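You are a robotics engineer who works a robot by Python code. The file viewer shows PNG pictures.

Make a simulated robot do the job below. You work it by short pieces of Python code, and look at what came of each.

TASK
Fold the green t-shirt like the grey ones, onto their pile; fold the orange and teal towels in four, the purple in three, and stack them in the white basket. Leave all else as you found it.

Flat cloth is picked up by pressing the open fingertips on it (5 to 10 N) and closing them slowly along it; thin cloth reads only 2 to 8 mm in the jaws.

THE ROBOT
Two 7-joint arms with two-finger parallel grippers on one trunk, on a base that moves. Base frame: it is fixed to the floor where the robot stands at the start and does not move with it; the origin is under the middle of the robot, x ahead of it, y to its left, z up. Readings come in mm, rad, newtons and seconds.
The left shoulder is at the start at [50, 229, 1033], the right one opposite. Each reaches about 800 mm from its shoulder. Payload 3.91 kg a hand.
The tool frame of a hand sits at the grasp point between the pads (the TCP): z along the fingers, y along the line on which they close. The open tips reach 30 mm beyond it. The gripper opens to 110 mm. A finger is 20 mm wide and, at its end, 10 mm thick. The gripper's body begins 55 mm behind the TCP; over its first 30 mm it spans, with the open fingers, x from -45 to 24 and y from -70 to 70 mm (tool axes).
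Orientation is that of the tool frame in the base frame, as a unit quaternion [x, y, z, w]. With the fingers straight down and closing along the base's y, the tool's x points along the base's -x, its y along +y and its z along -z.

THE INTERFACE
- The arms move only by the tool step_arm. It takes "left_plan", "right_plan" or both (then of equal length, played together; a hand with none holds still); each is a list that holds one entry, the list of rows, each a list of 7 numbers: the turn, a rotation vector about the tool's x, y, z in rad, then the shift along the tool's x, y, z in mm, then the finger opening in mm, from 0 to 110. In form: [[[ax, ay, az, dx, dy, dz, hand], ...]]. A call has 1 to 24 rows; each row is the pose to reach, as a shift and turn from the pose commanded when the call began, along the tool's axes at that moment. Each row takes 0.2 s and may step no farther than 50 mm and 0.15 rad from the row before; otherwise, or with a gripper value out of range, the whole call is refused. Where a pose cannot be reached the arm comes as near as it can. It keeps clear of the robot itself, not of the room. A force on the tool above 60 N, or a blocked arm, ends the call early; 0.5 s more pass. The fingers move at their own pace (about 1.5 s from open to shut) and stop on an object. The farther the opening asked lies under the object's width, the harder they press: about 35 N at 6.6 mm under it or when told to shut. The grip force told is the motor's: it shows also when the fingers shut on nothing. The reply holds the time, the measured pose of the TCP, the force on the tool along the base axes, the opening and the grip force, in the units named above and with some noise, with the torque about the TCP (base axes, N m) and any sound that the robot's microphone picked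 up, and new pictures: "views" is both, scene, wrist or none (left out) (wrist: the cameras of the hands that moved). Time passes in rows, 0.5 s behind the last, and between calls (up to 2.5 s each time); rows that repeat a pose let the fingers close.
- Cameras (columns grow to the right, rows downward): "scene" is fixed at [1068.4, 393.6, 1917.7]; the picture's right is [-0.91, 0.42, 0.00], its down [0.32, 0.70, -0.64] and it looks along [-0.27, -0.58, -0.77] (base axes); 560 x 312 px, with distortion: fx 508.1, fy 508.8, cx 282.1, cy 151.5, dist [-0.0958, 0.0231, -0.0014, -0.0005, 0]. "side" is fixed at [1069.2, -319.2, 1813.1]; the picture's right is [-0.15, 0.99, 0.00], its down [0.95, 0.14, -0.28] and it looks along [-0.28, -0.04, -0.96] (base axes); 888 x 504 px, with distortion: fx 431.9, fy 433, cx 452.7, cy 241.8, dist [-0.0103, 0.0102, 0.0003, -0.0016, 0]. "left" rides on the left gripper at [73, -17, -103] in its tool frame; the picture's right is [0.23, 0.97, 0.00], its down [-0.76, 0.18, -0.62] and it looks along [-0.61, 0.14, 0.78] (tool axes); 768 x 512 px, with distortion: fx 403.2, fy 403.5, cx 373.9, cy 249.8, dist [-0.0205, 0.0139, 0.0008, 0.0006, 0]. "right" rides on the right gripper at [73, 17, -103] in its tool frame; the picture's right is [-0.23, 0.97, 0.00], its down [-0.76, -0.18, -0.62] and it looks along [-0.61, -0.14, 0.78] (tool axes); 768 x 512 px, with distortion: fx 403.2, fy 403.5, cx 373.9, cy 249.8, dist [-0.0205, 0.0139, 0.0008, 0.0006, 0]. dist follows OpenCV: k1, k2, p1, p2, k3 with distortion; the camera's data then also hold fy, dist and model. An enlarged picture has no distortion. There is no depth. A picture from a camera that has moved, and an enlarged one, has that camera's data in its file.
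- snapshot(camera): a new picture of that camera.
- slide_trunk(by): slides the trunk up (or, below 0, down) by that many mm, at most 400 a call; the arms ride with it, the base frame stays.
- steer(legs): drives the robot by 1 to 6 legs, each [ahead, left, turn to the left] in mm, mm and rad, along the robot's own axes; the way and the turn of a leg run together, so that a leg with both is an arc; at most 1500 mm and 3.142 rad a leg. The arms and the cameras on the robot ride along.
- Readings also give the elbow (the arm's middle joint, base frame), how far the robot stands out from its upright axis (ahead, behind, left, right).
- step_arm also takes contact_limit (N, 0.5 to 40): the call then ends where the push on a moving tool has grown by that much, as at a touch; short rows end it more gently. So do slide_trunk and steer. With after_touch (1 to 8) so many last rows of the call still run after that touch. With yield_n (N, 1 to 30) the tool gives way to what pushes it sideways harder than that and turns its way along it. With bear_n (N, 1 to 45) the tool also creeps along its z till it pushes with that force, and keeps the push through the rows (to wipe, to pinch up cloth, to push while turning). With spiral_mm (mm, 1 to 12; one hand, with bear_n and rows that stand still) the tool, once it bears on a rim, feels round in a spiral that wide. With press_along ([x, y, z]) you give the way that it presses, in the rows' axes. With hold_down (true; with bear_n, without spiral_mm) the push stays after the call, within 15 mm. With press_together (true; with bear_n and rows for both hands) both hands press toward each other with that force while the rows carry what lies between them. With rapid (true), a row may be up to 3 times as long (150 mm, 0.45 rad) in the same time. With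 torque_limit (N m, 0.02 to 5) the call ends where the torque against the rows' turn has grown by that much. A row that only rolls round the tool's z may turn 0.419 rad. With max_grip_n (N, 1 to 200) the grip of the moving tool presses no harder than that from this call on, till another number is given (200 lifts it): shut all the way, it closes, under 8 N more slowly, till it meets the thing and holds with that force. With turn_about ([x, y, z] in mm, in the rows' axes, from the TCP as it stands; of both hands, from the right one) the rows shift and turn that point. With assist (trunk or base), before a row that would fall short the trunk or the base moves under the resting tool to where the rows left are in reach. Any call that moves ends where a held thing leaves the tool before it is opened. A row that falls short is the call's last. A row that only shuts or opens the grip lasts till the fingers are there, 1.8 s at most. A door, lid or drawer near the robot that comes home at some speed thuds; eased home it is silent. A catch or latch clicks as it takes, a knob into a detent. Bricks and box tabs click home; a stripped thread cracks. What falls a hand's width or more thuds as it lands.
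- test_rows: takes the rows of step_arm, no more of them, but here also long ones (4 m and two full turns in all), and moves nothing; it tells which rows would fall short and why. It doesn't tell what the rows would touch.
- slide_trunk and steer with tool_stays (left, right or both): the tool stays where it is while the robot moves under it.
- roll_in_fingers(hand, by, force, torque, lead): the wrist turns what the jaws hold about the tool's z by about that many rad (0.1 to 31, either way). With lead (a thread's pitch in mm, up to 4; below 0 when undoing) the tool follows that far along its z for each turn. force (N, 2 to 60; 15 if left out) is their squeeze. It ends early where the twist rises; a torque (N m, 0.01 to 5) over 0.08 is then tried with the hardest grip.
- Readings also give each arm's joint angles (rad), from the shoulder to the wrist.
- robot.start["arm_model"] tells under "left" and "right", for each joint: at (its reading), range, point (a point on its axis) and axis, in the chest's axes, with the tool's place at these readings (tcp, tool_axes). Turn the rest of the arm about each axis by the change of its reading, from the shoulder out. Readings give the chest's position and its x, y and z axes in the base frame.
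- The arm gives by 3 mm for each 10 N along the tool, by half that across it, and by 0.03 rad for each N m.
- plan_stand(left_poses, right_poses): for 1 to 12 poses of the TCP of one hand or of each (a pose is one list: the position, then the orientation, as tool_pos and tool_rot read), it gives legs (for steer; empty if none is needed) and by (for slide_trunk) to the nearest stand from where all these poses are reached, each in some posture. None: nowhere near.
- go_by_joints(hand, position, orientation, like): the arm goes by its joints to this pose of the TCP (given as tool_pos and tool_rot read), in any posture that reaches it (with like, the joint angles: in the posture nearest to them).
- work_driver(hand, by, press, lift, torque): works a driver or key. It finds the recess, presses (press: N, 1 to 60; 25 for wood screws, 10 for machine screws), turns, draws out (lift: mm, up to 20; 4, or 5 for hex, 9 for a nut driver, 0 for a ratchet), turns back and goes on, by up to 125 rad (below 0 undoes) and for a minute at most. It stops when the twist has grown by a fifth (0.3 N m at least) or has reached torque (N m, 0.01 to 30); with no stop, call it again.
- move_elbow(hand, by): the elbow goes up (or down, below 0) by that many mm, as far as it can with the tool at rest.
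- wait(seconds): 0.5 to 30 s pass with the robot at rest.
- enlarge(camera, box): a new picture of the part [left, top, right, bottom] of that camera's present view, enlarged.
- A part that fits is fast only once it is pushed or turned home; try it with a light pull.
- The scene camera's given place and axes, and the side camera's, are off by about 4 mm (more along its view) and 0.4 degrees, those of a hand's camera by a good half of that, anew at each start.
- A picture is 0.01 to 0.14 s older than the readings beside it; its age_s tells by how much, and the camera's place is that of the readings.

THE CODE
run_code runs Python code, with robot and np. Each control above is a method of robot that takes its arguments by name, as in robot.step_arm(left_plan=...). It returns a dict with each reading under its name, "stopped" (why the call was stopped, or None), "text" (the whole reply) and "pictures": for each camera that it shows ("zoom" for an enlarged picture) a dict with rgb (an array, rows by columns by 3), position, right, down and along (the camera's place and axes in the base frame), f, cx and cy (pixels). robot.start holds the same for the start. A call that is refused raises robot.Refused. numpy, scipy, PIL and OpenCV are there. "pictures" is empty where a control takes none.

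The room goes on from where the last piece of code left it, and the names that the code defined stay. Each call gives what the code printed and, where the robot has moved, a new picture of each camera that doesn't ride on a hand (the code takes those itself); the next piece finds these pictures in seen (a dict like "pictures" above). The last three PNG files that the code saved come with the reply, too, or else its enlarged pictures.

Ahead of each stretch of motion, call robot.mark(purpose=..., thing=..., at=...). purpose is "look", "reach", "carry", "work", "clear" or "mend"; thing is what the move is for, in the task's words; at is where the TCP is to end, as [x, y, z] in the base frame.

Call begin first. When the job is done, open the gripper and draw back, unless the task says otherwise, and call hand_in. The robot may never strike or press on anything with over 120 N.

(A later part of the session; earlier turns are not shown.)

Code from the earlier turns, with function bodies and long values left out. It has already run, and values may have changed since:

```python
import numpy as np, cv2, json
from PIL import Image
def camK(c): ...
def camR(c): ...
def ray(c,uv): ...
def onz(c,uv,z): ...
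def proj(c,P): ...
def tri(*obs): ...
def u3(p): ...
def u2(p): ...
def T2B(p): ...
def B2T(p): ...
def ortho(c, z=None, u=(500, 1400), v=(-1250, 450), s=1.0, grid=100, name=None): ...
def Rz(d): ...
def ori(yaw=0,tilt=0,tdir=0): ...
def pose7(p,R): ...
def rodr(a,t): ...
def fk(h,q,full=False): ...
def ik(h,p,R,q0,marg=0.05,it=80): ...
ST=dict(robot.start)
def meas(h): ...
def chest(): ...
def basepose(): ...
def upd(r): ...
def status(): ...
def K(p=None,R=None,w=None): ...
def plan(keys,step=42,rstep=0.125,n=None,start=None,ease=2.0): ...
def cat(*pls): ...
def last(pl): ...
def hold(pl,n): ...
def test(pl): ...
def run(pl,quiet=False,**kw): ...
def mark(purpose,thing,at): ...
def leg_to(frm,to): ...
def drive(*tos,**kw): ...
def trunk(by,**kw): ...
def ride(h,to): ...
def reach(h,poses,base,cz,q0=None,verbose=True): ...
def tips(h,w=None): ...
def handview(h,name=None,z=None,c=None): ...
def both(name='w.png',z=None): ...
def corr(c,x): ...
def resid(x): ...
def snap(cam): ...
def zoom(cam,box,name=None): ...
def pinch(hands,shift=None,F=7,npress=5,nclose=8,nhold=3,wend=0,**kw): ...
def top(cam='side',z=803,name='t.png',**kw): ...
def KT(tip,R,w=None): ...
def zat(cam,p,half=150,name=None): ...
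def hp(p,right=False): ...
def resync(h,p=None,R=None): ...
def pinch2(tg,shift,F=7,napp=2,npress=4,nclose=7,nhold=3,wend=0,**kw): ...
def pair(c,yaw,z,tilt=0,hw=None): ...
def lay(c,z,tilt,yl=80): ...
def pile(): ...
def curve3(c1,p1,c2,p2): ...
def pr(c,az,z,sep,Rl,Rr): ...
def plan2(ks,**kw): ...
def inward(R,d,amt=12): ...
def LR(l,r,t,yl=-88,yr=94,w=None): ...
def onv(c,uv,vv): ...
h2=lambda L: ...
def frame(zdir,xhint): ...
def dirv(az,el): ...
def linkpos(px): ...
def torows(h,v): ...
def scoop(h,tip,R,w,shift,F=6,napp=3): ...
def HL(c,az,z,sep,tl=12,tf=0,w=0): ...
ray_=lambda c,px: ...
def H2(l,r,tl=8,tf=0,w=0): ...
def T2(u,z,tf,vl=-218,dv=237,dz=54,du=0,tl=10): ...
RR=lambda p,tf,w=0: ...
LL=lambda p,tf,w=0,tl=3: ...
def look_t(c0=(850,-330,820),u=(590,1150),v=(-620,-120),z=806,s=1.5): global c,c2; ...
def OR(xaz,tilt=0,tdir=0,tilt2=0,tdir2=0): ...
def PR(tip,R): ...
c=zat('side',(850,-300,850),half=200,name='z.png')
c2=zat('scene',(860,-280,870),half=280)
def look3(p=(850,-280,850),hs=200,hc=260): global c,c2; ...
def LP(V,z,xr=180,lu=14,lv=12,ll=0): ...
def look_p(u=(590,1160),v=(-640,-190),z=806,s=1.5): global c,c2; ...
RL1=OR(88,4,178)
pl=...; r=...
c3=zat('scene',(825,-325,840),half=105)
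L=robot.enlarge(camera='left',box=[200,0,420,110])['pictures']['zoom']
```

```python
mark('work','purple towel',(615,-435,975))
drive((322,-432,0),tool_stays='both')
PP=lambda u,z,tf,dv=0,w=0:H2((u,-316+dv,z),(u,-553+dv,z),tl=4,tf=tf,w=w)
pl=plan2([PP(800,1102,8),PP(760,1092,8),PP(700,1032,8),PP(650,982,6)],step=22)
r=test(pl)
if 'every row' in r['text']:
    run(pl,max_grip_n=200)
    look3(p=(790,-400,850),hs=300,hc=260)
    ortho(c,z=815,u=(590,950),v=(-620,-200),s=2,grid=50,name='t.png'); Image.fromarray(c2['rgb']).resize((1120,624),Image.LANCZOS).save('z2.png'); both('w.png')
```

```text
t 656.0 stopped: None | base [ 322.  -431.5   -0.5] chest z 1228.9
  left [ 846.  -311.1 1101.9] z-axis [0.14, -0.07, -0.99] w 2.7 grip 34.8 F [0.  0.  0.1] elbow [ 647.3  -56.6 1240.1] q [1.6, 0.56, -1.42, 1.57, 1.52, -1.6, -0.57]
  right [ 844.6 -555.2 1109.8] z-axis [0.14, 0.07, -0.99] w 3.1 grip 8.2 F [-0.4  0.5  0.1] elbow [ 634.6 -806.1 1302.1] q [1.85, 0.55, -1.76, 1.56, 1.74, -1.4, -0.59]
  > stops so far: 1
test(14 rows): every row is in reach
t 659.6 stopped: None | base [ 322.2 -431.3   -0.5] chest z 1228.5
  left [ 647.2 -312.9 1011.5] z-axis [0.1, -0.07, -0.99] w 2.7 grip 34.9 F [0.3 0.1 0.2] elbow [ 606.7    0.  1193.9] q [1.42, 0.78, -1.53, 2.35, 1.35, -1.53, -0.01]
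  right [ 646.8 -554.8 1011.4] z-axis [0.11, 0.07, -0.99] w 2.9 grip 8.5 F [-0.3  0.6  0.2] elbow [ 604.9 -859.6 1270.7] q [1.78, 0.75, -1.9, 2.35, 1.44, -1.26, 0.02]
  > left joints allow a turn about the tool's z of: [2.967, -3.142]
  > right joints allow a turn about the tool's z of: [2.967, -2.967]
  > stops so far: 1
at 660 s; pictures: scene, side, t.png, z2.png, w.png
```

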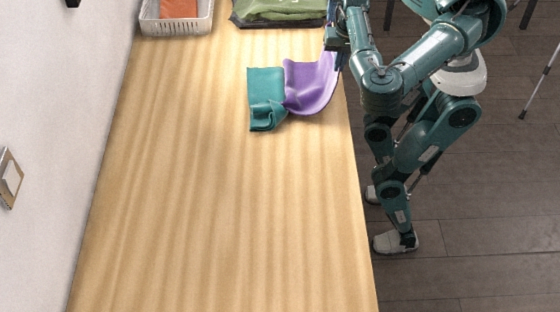

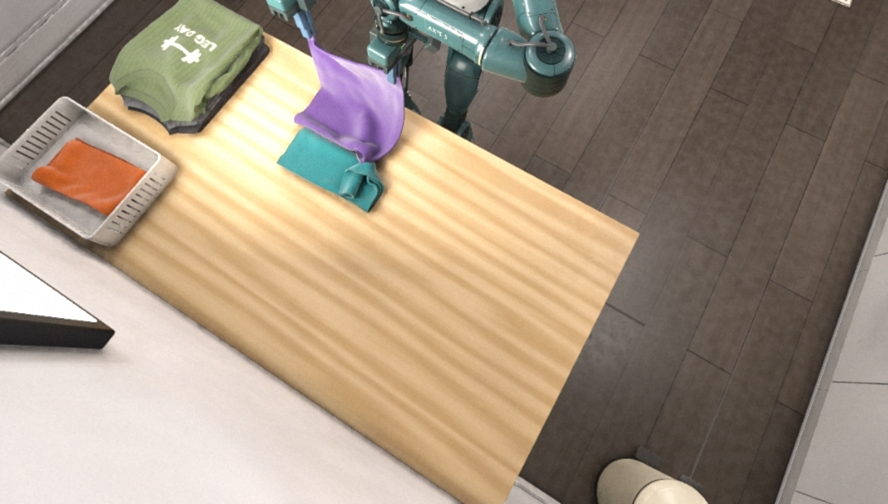

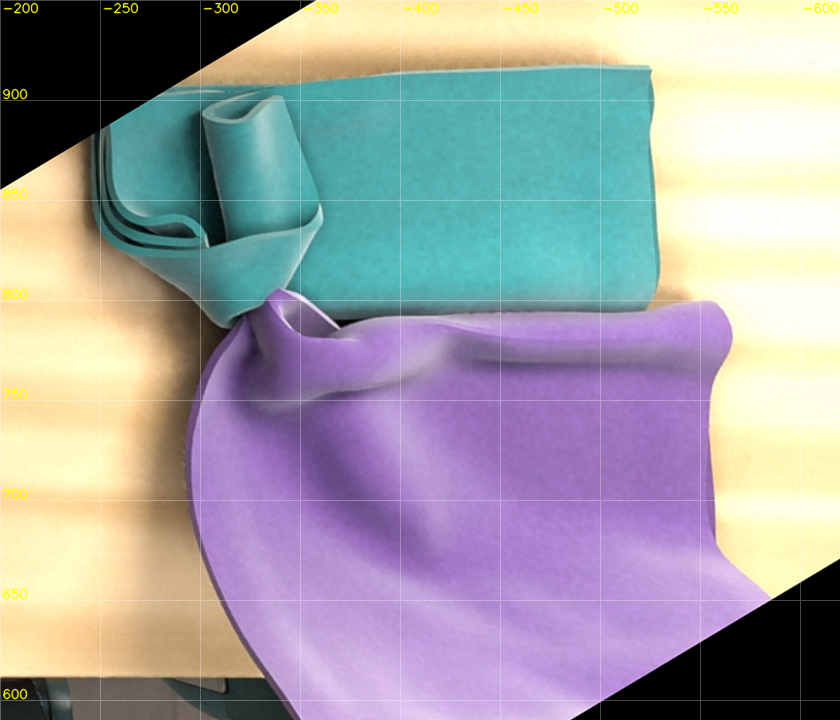

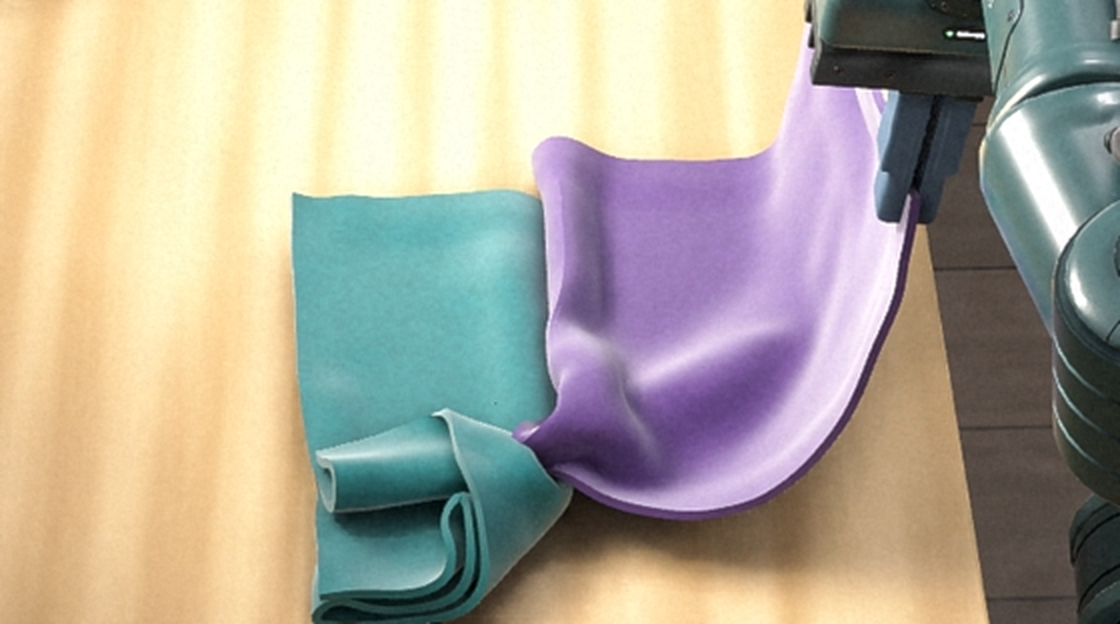

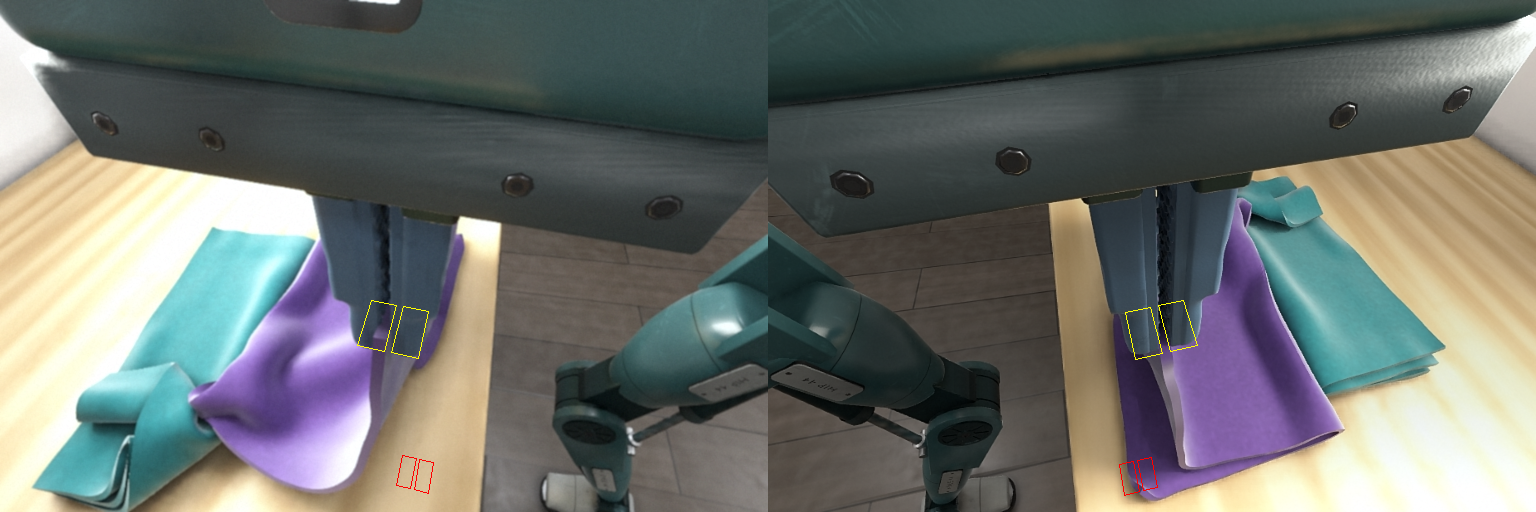

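```python
pl=plan2([PP(620,950,2,3),PP(630,935,-4,3),PP(685,918,-14,4),PP(740,884,-20,4),PP(765,856,-22,4)],step=18)
r=test(pl)
def look_s(z=815):
    global c,c2
    c=zat('side',(770,-410,830),half=340); c2=zat('scene',(770,-410,830),half=300)
    a=ortho(c,z=z,u=(590,950),v=(-620,-220),s=1.9,grid=50); b=ortho(c2,z=z,u=(590,950),v=(-620,-220),s=1.9,grid=50); Image.fromarray(np.hstack([a,b])).save('t.png'); both('w.png')
if 'every row' in r['text']:
    mark('work','purple towel',(776,-432,885))
    run(pl,max_grip_n=200)
    look_s()
```

```text
test(15 rows): every row is in reach
t 663.3 stopped: None | base [ 321.8 -431.2   -0.5] chest z 1229.9
  left [ 775.4 -310.   883.7] z-axis [-0.37, -0.07, -0.93] w 2.7 grip 34.6 F [-0.2  0.2  0.4] elbow [ 645.5  -85.4 1134. ] q [1.23, 0.46, -1.58, 1.3, 1.65, -1.54, -0.72]
  right [ 776.1 -550.6  884. ] z-axis [-0.37, 0.07, -0.93] w 2.9 grip 8.7 F [-0.3  0.4  0.4] elbow [ 657.9 -765.8 1180.3] q [1.42, 0.4, -1.9, 1.27, 1.89, -1.36, -0.77]
  > left joints allow a turn about the tool's z of: [2.269, -3.665]
  > right joints allow a turn about the tool's z of: [4.014, -2.269]
  > stops so far: 1
at 663 s; pictures: scene, side, t.png, w.png
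```

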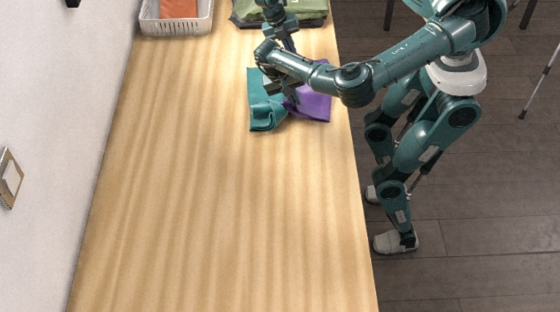

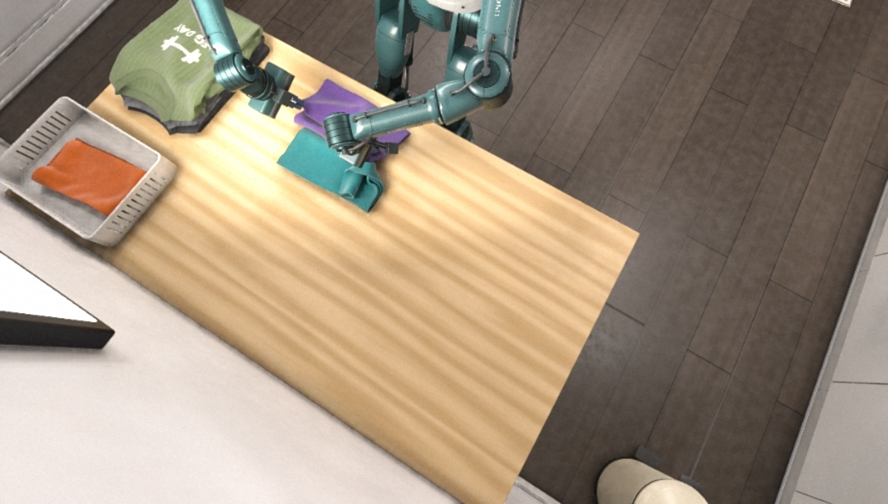

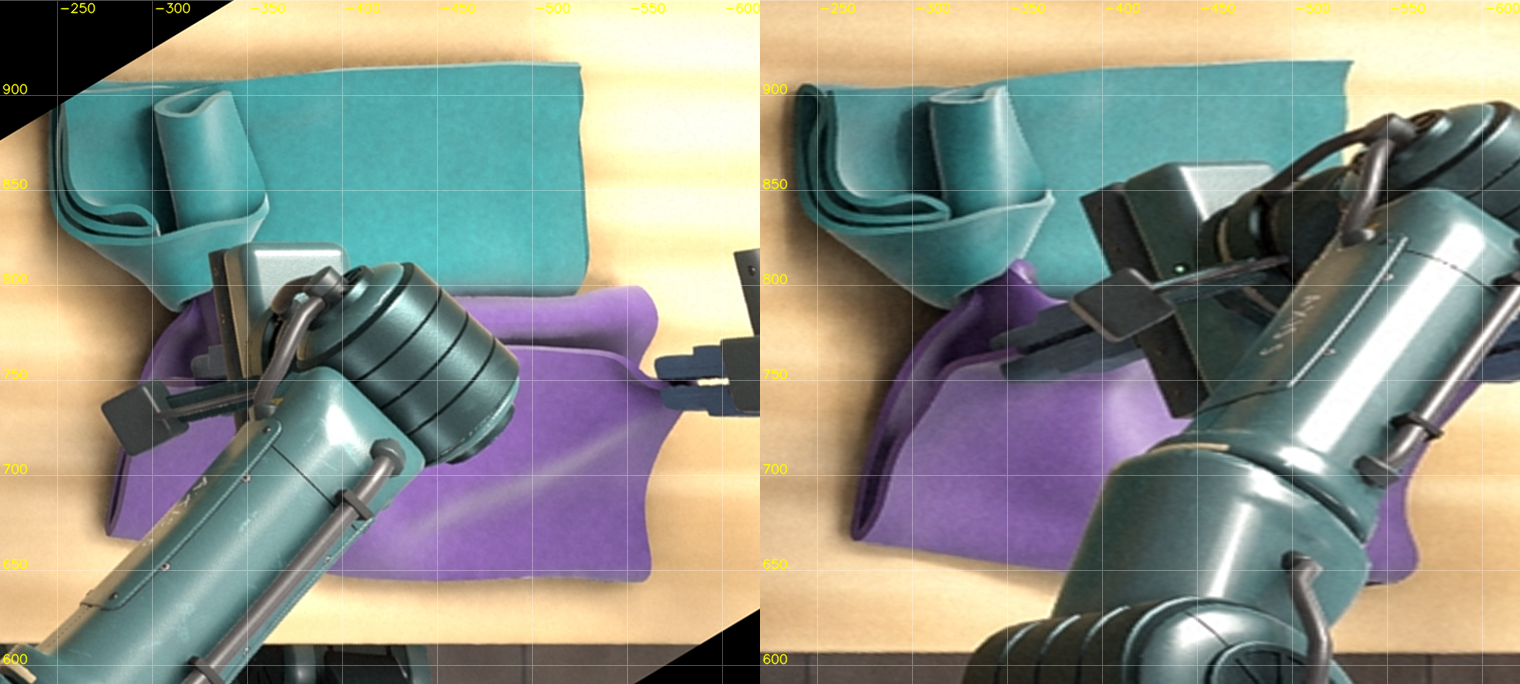

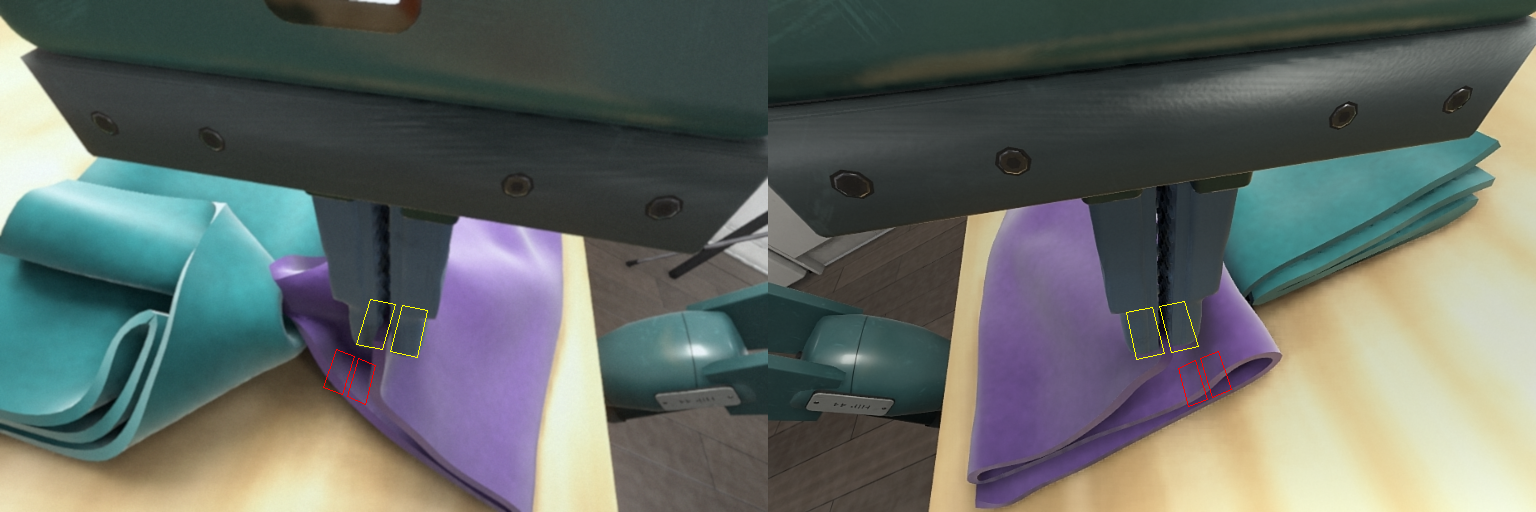

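```python
a=((778,-308,845),(778,-545,828))
p1=plan2([H2(*a,tl=4,tf=-22)],step=14,ease=1)
p2=plan2([H2(*a,tl=4,tf=-22,w=26)],n=3,start=last(p1),ease=0.5)
RS=OR(180,8,90)
l1,r1=H2((796,-306,856),(797,-545,838),tl=4,tf=-15,w=30)
p3=plan({'left':[l1,KT((805,-285,900),OR(90,5,180,5,-90),32),KT((800,-220,940),OR(90,8,-90),34),KT((790,-170,955),OR(90,12,-90),34)],
         'right':[r1,KT((795,-552,880),OR(250,5,180,5,90),36),KT((755,-556,880),OR(215,7,90),44),KT((722,-554,850),RS,48)]},step=28,rstep=0.14,start=last(p2))
pl=cat(p1,p2,p3)
r=test(pl)
if 'every row' in r['text']:
    mark('work','purple towel',(790,-427,860))
    run(pl)
    look_s()
```

```text
test(22 rows): every row is in reach
t 668.5 stopped: None | base [ 321.9 -431.4   -0.5] chest z 1230.1
  left [ 790.1 -163.1  983.6] z-axis [-0.0, -0.21, -0.98] w 33.5 grip 0.0 F [0.1 0.1 0.4] elbow [ 548.2   51.7 1194. ] q [1.35, 1.03, -1.48, 1.72, 1.61, -1.37, -0.9]
  right [ 721.9 -558.4  879.5] z-axis [0.0, 0.14, -0.99] w 47.9 grip 0.1 F [-0.2  0.1  0.6] elbow [ 625.3 -835.8 1203.2] q [1.5, 0.65, -2.02, 1.87, 1.4, -0.98, 1.25]
  > left joints allow a turn about the tool's z of: [2.094, -3.84]
  > right joints allow a turn about the tool's z of: [1.745, -4.189]
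  > stops so far: 1
at 668 s; pictures: scene, side, t.png, w.png
```

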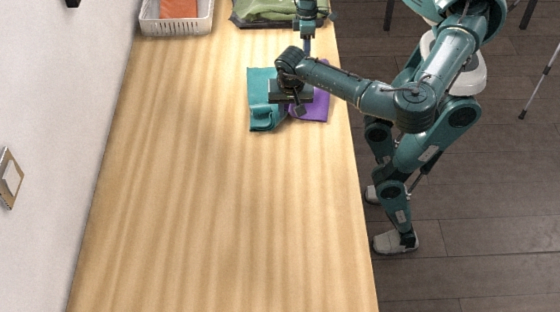

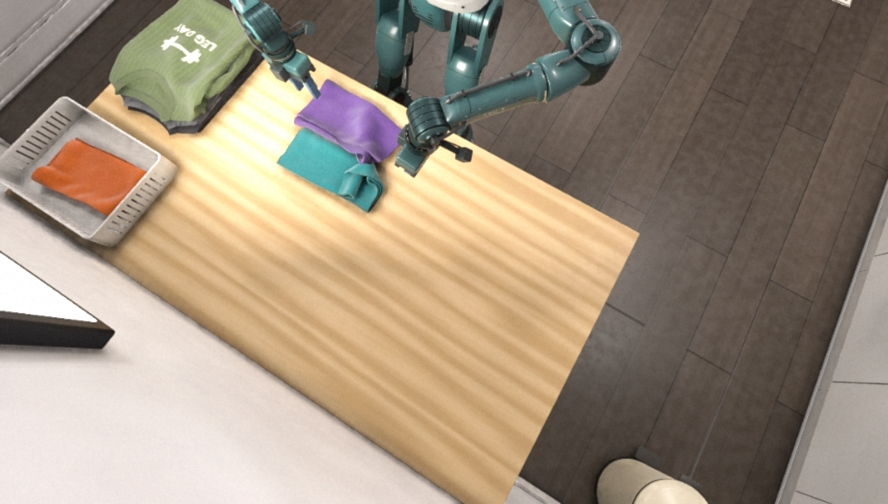

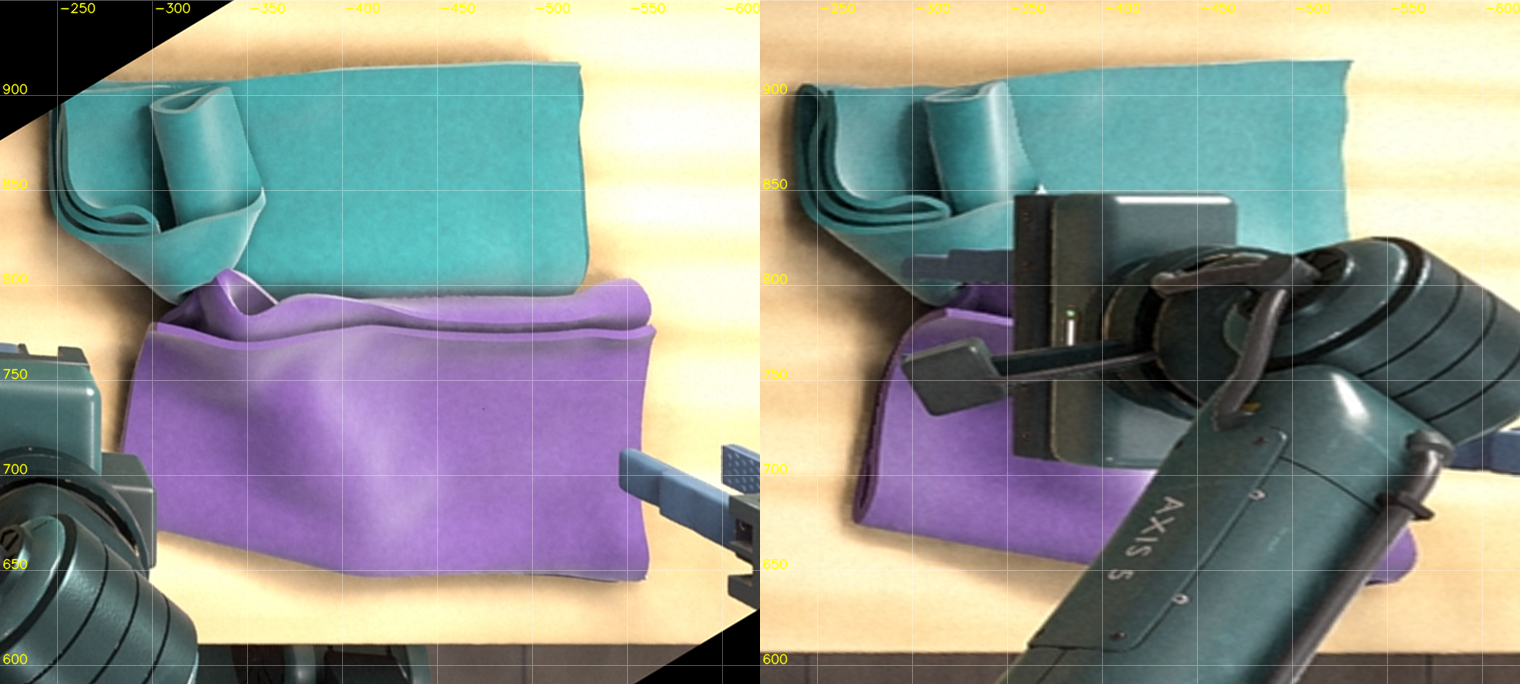

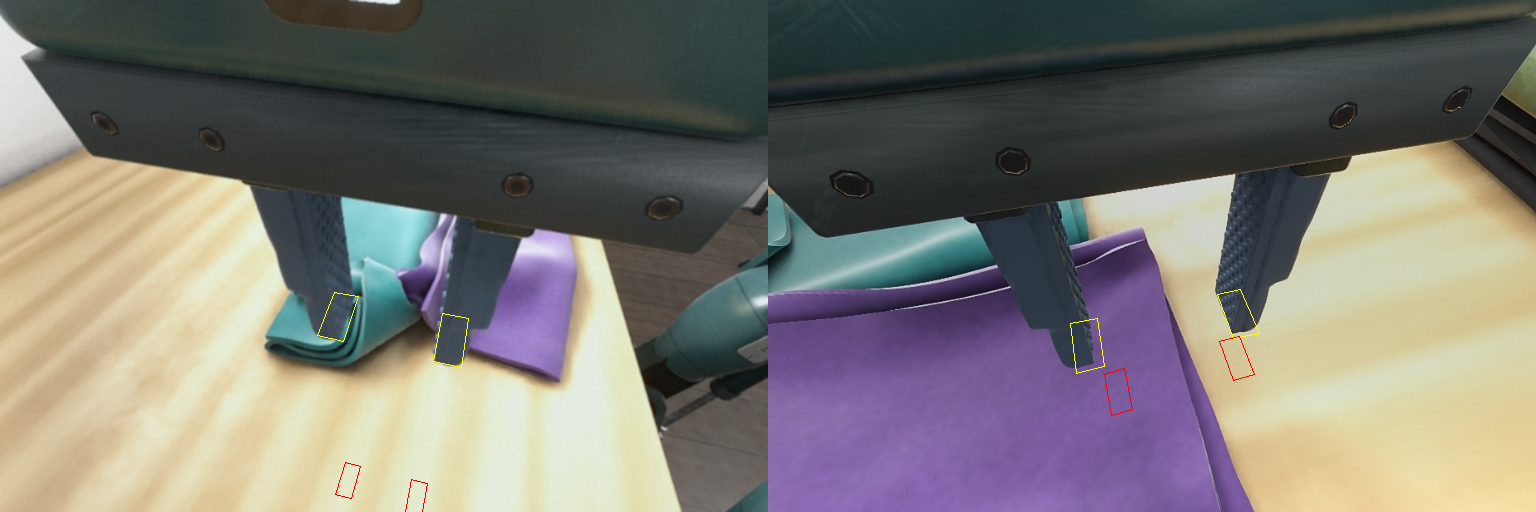

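```python
RS=OR(180,10,90)
p1=plan({'right':[KT((722,-549,828),RS,48)]},step=14,ease=1)
mark('reach','purple towel',(722,-540,837))
run(p1,quiet=True)
pl={'right':scoop('right',(722,-548,810),RS,48,(0,15,0),napp=2)}
r=run(pl,bear_n=7,max_grip_n=200)
handview('right','w.png'); c=zat('side',(730,-520,820),half=170,name='z.png')
```

```text
t 672.2 stopped: None | base [ 321.5 -431.8   -0.5] chest z 1228.8
  left [ 789.7 -163.7  984.3] z-axis [-0.0, -0.21, -0.98] w 33.5 grip 0.0 F [0.2 0.1 0.2] elbow [ 547.9   52.8 1193.1] q [1.36, 1.03, -1.48, 1.72, 1.61, -1.37, -0.9]
  right [ 722.7 -537.1  837.2] z-axis [0.0, 0.17, -0.99] w 12.8 grip 32.7 F [-0.8 -1.8  7.1] elbow [ 634.7 -814.7 1175. ] q [1.4, 0.56, -2.04, 1.77, 1.35, -0.9, 1.27]
  > right joints allow a turn about the tool's z of: [1.745, -4.189]
  > stops so far: 1
at 672 s; pictures: scene, side, w.png, z.png
```

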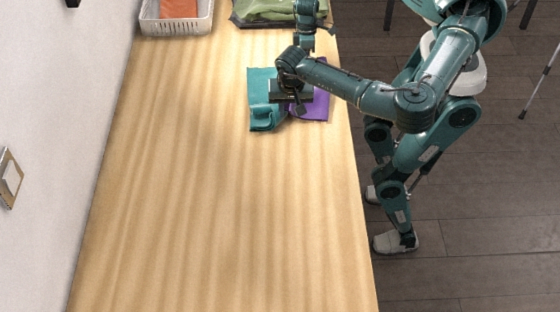

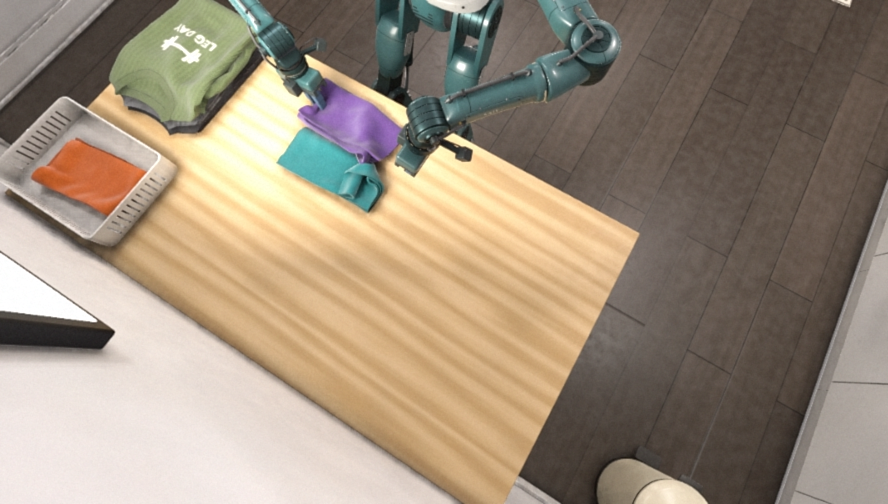

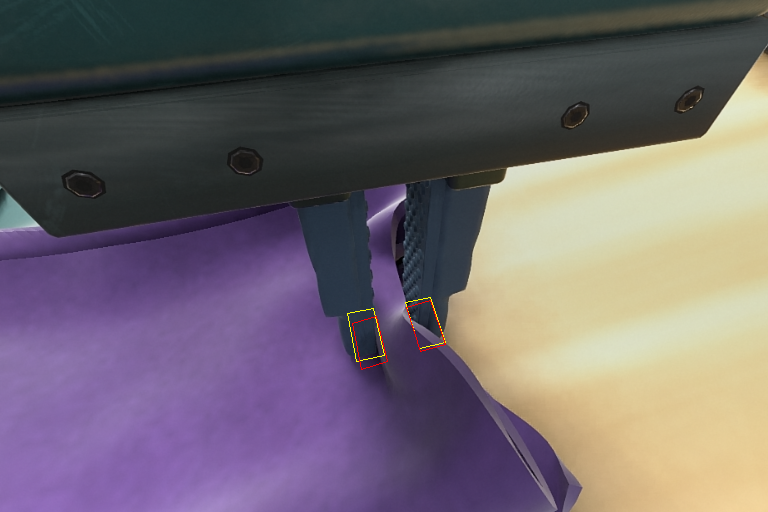

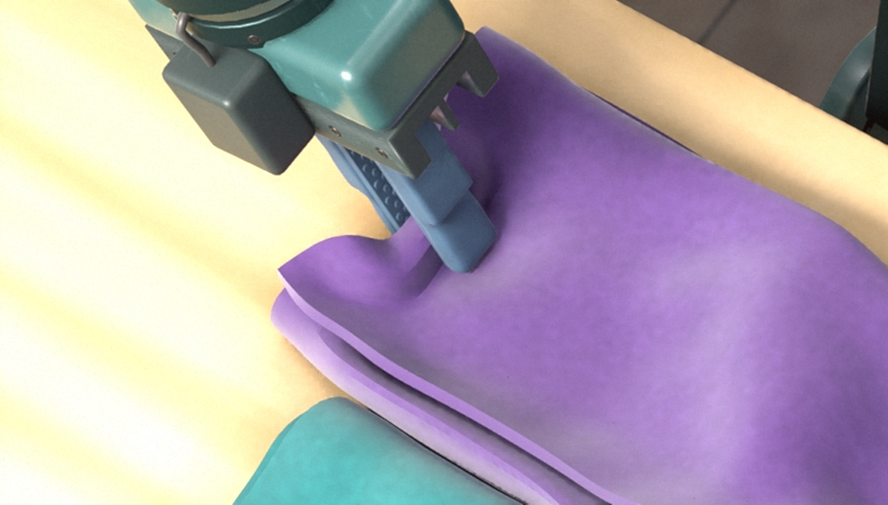

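```python
pl=plan({'right':[KT((722,-527,850),OR(180,12,90),0),KT((724,-450,975),OR(180,10,90),0),KT((728,-370,1048),OR(180,6,90),0),KT((730,-315,1066),OR(180,2,90),0)],
         'left':[K(),KT((800,-150,960),OR(90,14,-90),34),KT((820,-125,960),OR(90,16,-90),34),KT((830,-110,960),OR(90,18,-90),34)]},step=24,ease=2.5)
r=test(pl)
if 'every row' in r['text']:
    mark('carry','purple towel',(730,-316,1096))
    run(pl,max_grip_n=200)
    look3(p=(790,-330,900),hs=280,hc=280)
```

```text
test(18 rows): every row is in reach
t 676.3 stopped: None | base [ 322.1 -431.7   -0.5] chest z 1228.3
  left [ 830.  -100.8  988.6] z-axis [-0.0, -0.31, -0.95] w 33.5 grip 0.0 F [0.1 0.1 0.2] elbow [ 546.6   53.1 1189.9] q [1.33, 1.04, -1.41, 1.43, 1.75, -1.4, -1.22]
  right [ 729.1 -316.  1093.7] z-axis [0.0, 0.04, -1.0] w 12.2 grip 32.2 F [ 0.   0.4 -0.3] elbow [ 667.4 -616.8 1306. ] q [1.83, -0.09, -1.7, 1.38, 1.86, -1.44, 1.43]
  > left joints allow a turn about the tool's z of: [1.745, -4.189]
  > right joints allow a turn about the tool's z of: [1.92, -4.363]
  > stops so far: 1
at 677 s; pictures: scene, side, z.png, z2.png, w.png
```

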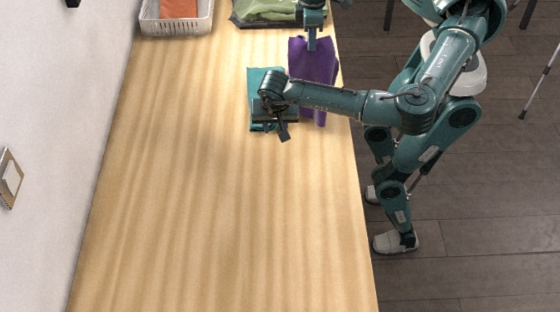

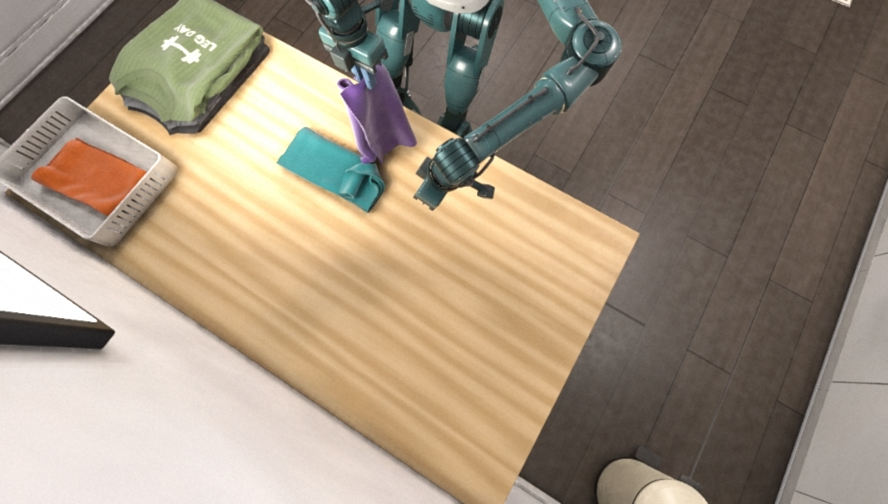

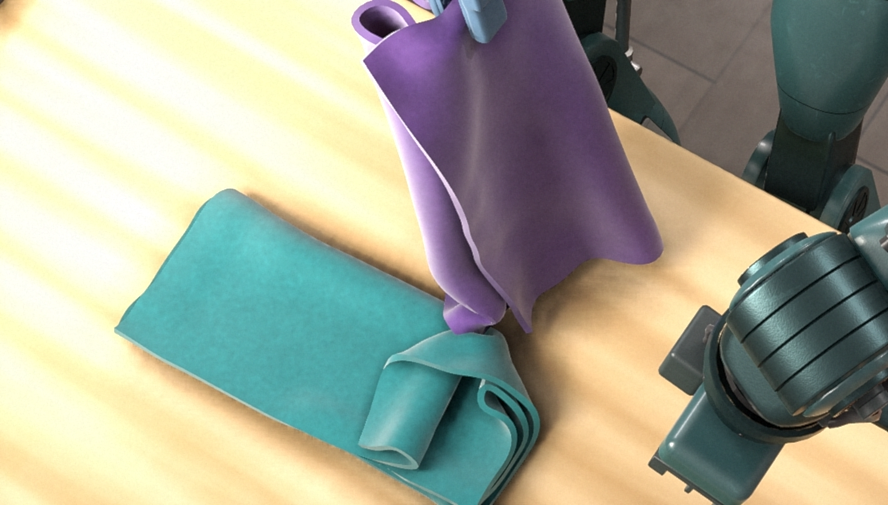

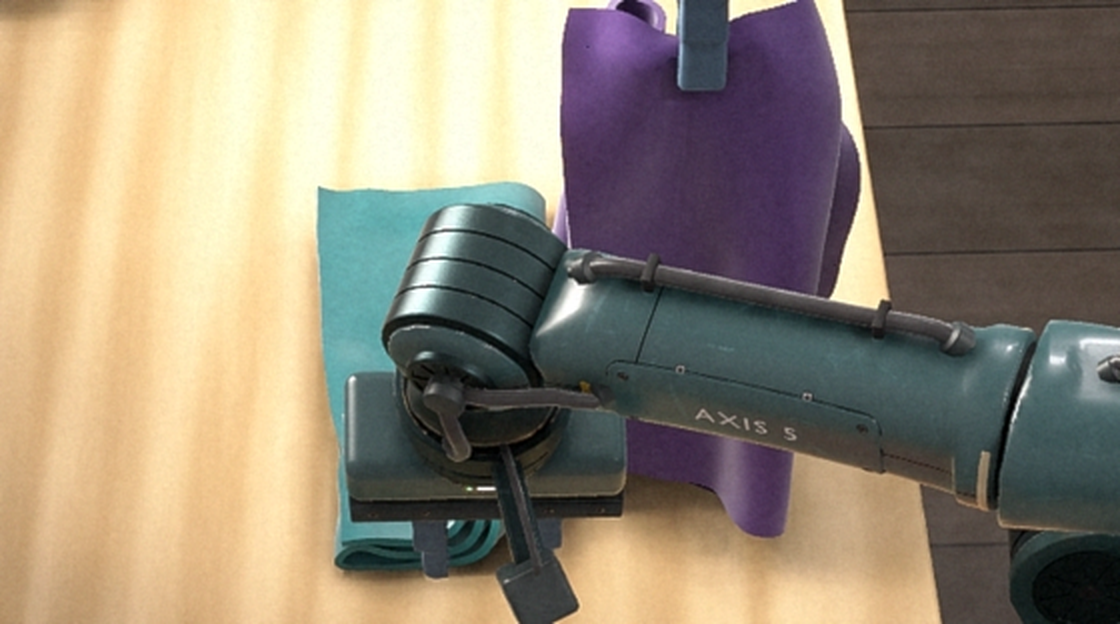

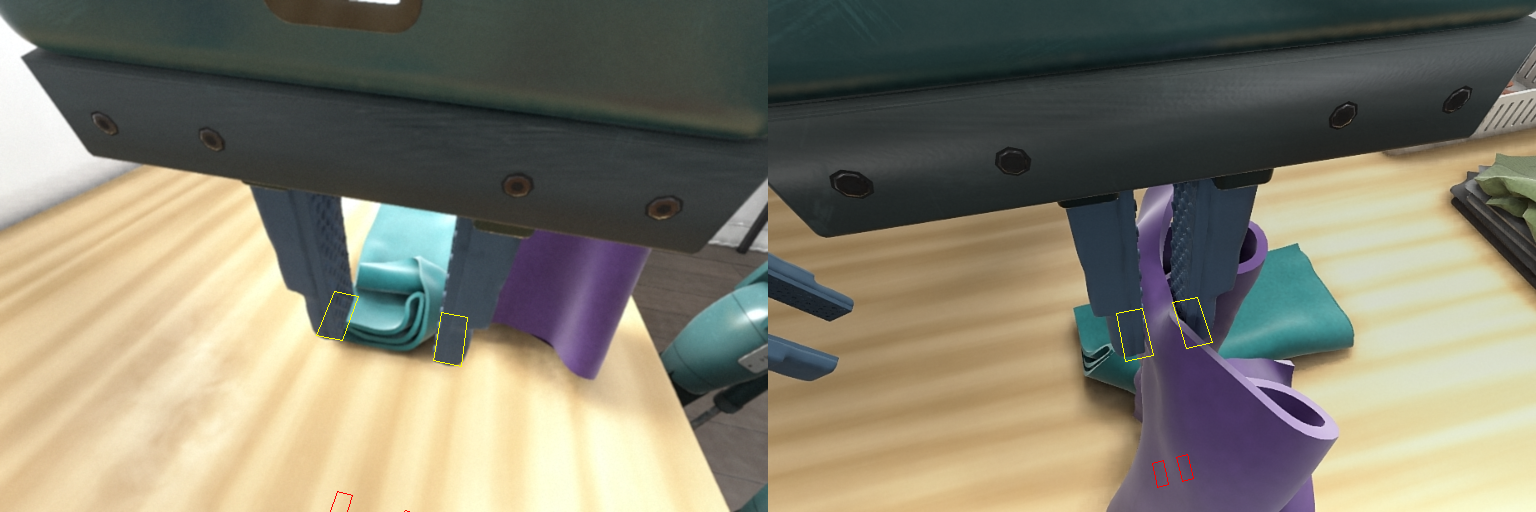

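```python
pl=plan({'right':[KT((728,-290,1082),OR(180,0,90),0),KT((724,-245,1088),OR(180,3,-90),0)]},step=14,ease=2)
r=test(pl)
def look4(p=(810,-310,850),hs=190):
    global c
    c=zat('side',p,half=hs,name='z.png'); both('w.png')
if 'every row' in r['text']:
    mark('mend','teal towel corner',(724,-245,1118))
    run(pl,max_grip_n=200)
    look4()
```

```text
test(8 rows): every row is in reach
t 679.5 stopped: None | base [ 322.2 -431.6   -0.5] chest z 1228.3
  left [ 830.1 -100.7  988.6] z-axis [-0.0, -0.31, -0.95] w 33.5 grip 0.1 F [0.1 0.2 0.1] elbow [ 546.6   53.1 1189.9] q [1.33, 1.04, -1.41, 1.43, 1.75, -1.4, -1.22]
  right [ 724.7 -243.9 1118. ] z-axis [0.0, -0.05, -1.0] w 12.2 grip 31.2 F [-0.1  0.3 -0.5] elbow [ 637.4 -521.  1304.9] q [1.86, -0.41, -1.66, 0.95, 1.89, -1.61, 1.34]
  > right joints allow a turn about the tool's z of: [1.571, -4.363]
  > stops so far: 1
at 680 s; pictures: scene, side, z.png, w.png
```

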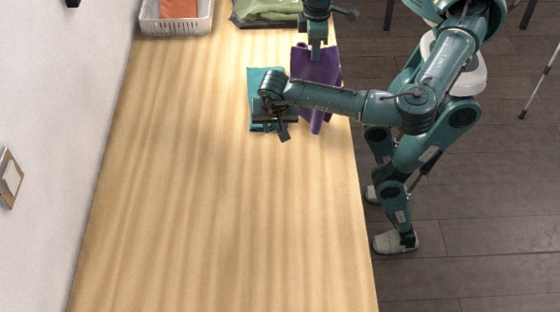

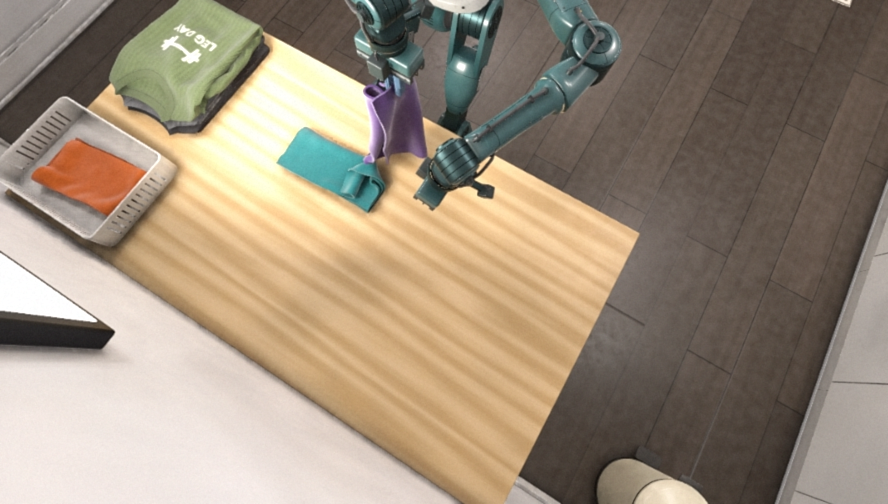

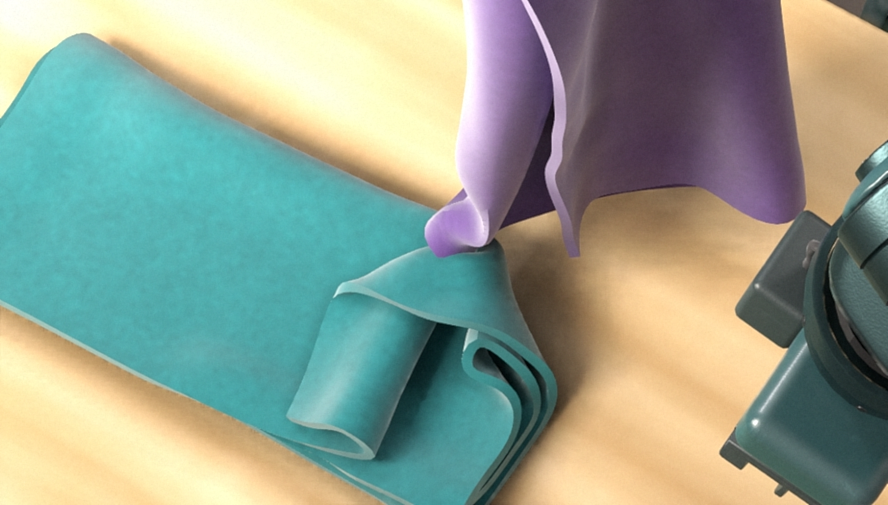

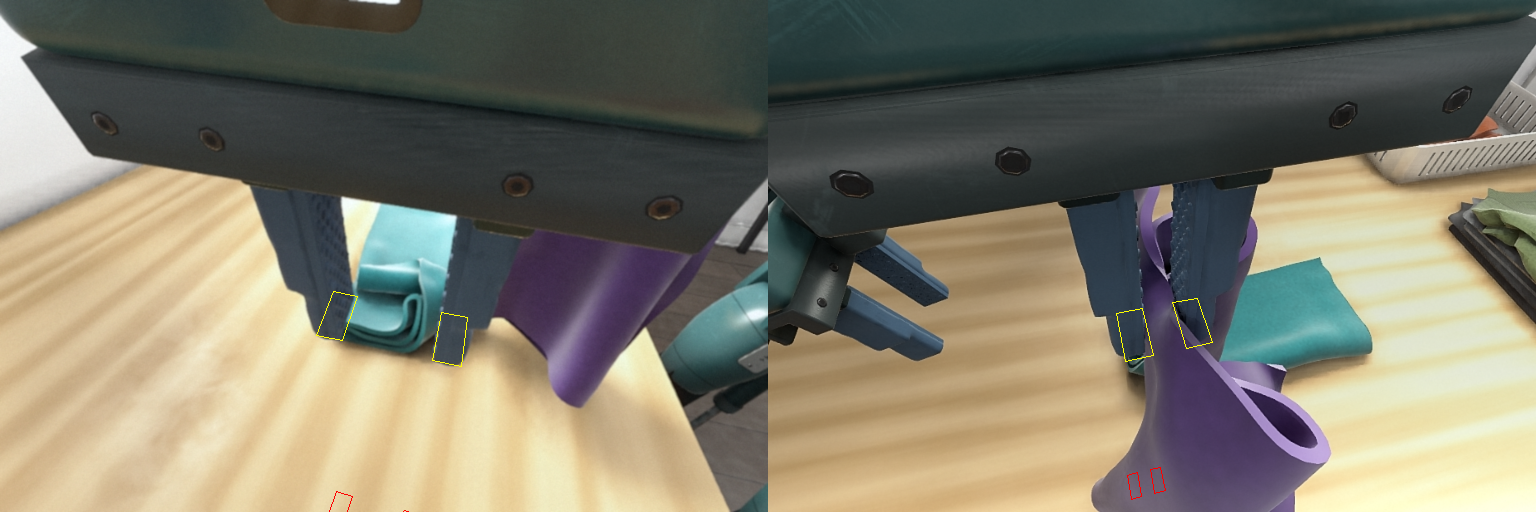

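```python
c4=zat('side',(805,-320,840),half=70,name='z.png')
L=robot.enlarge(camera='left',box=[200,160,440,300])['pictures']['zoom']; Image.fromarray(L['rgb'][::-1,::-1]).save('w.png')
c3=zat('scene',(780,-310,900),half=200); Image.fromarray(c3['rgb']).resize((1120,624),Image.LANCZOS).save('z2.png')
```

```text
at 680 s; pictures: z.png, w.png, z2.png
```

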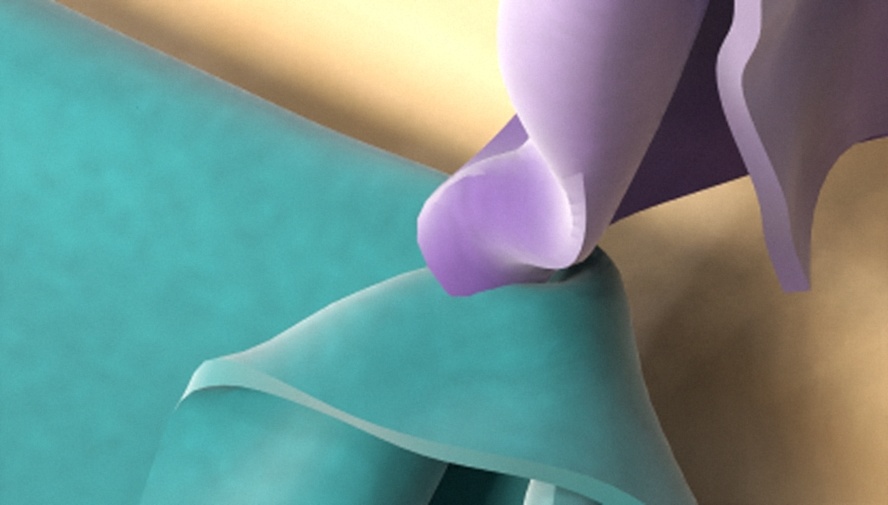

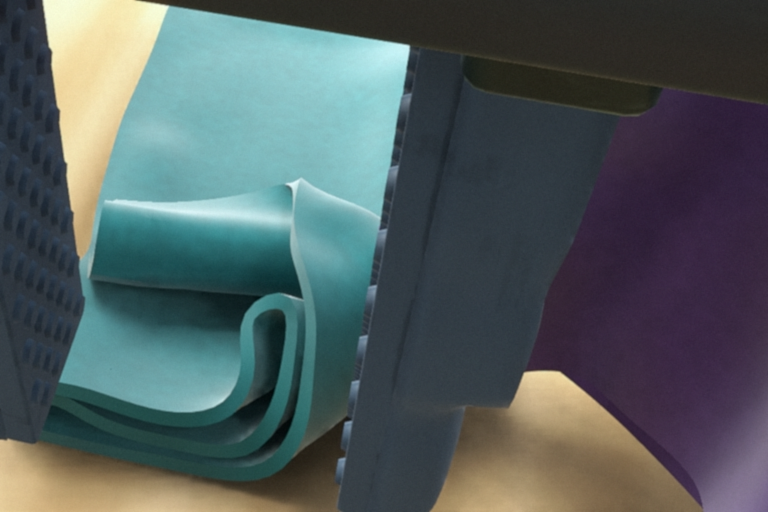

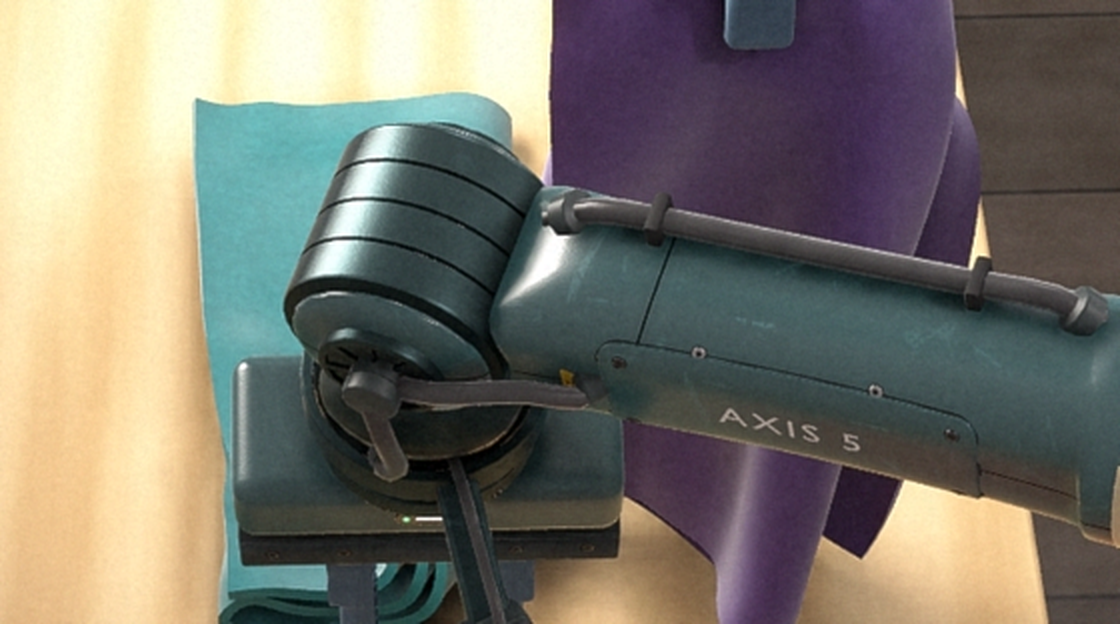

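```python
RB=OR(45,6,110)
pl=plan({'right':[KT((720,-330,1062),OR(180,8,90),0),KT((710,-410,1012),OR(180,18,90,6,0),0),KT((705,-452,978),OR(180,26,90,10,0),0),KT((705,-455,975),OR(180,26,90,10,0),0)],
         'left':[KT((850,-150,950),OR(80,15,-90),20),KT((870,-240,930),OR(65,10,-90),6),KT((872,-345,900),OR(50,4,-90),0),KT((862,-388,860),OR(45,0,0),0)]},step=26,ease=2)
r=test(pl)
if 'every row' in r['text']:
    mark('mend','teal towel corner',(862,-388,890))
    run(pl)
    look4(hs=240); c2=zat('scene',(820,-330,850),half=200); Image.fromarray(c2['rgb']).resize((1120,624),Image.LANCZOS).save('z2.png')
```

```text
test(17 rows): every row is in reach
t 683.6 stopped: None | base [ 322.2 -431.5   -0.5] chest z 1228.4
  left [ 861.6 -388.5  890. ] z-axis [-0.01, 0.0, -1.0] w 0.0 grip 27.4 F [-0.   0.3  0.3] elbow [ 671.5 -166.6 1149. ] q [1.31, 0.19, -1.64, 1.08, 1.4, -1.35, -1.43]
  right [ 700.5 -468.4 1001.8] z-axis [0.16, 0.44, -0.89] w 12.6 grip 32.2 F [0.1 0.4 0. ] elbow [ 623.6 -839.8 1239.9] q [1.64, 0.67, -1.85, 2.15, 1.33, -0.88, 1.55]
  > left joints allow a turn about the tool's z of: [1.571, -4.538]
  > right joints allow a turn about the tool's z of: [1.571, -4.712]
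  > stops so far: 1
at 684 s; pictures: scene, side, z.png, w.png, z2.png
```

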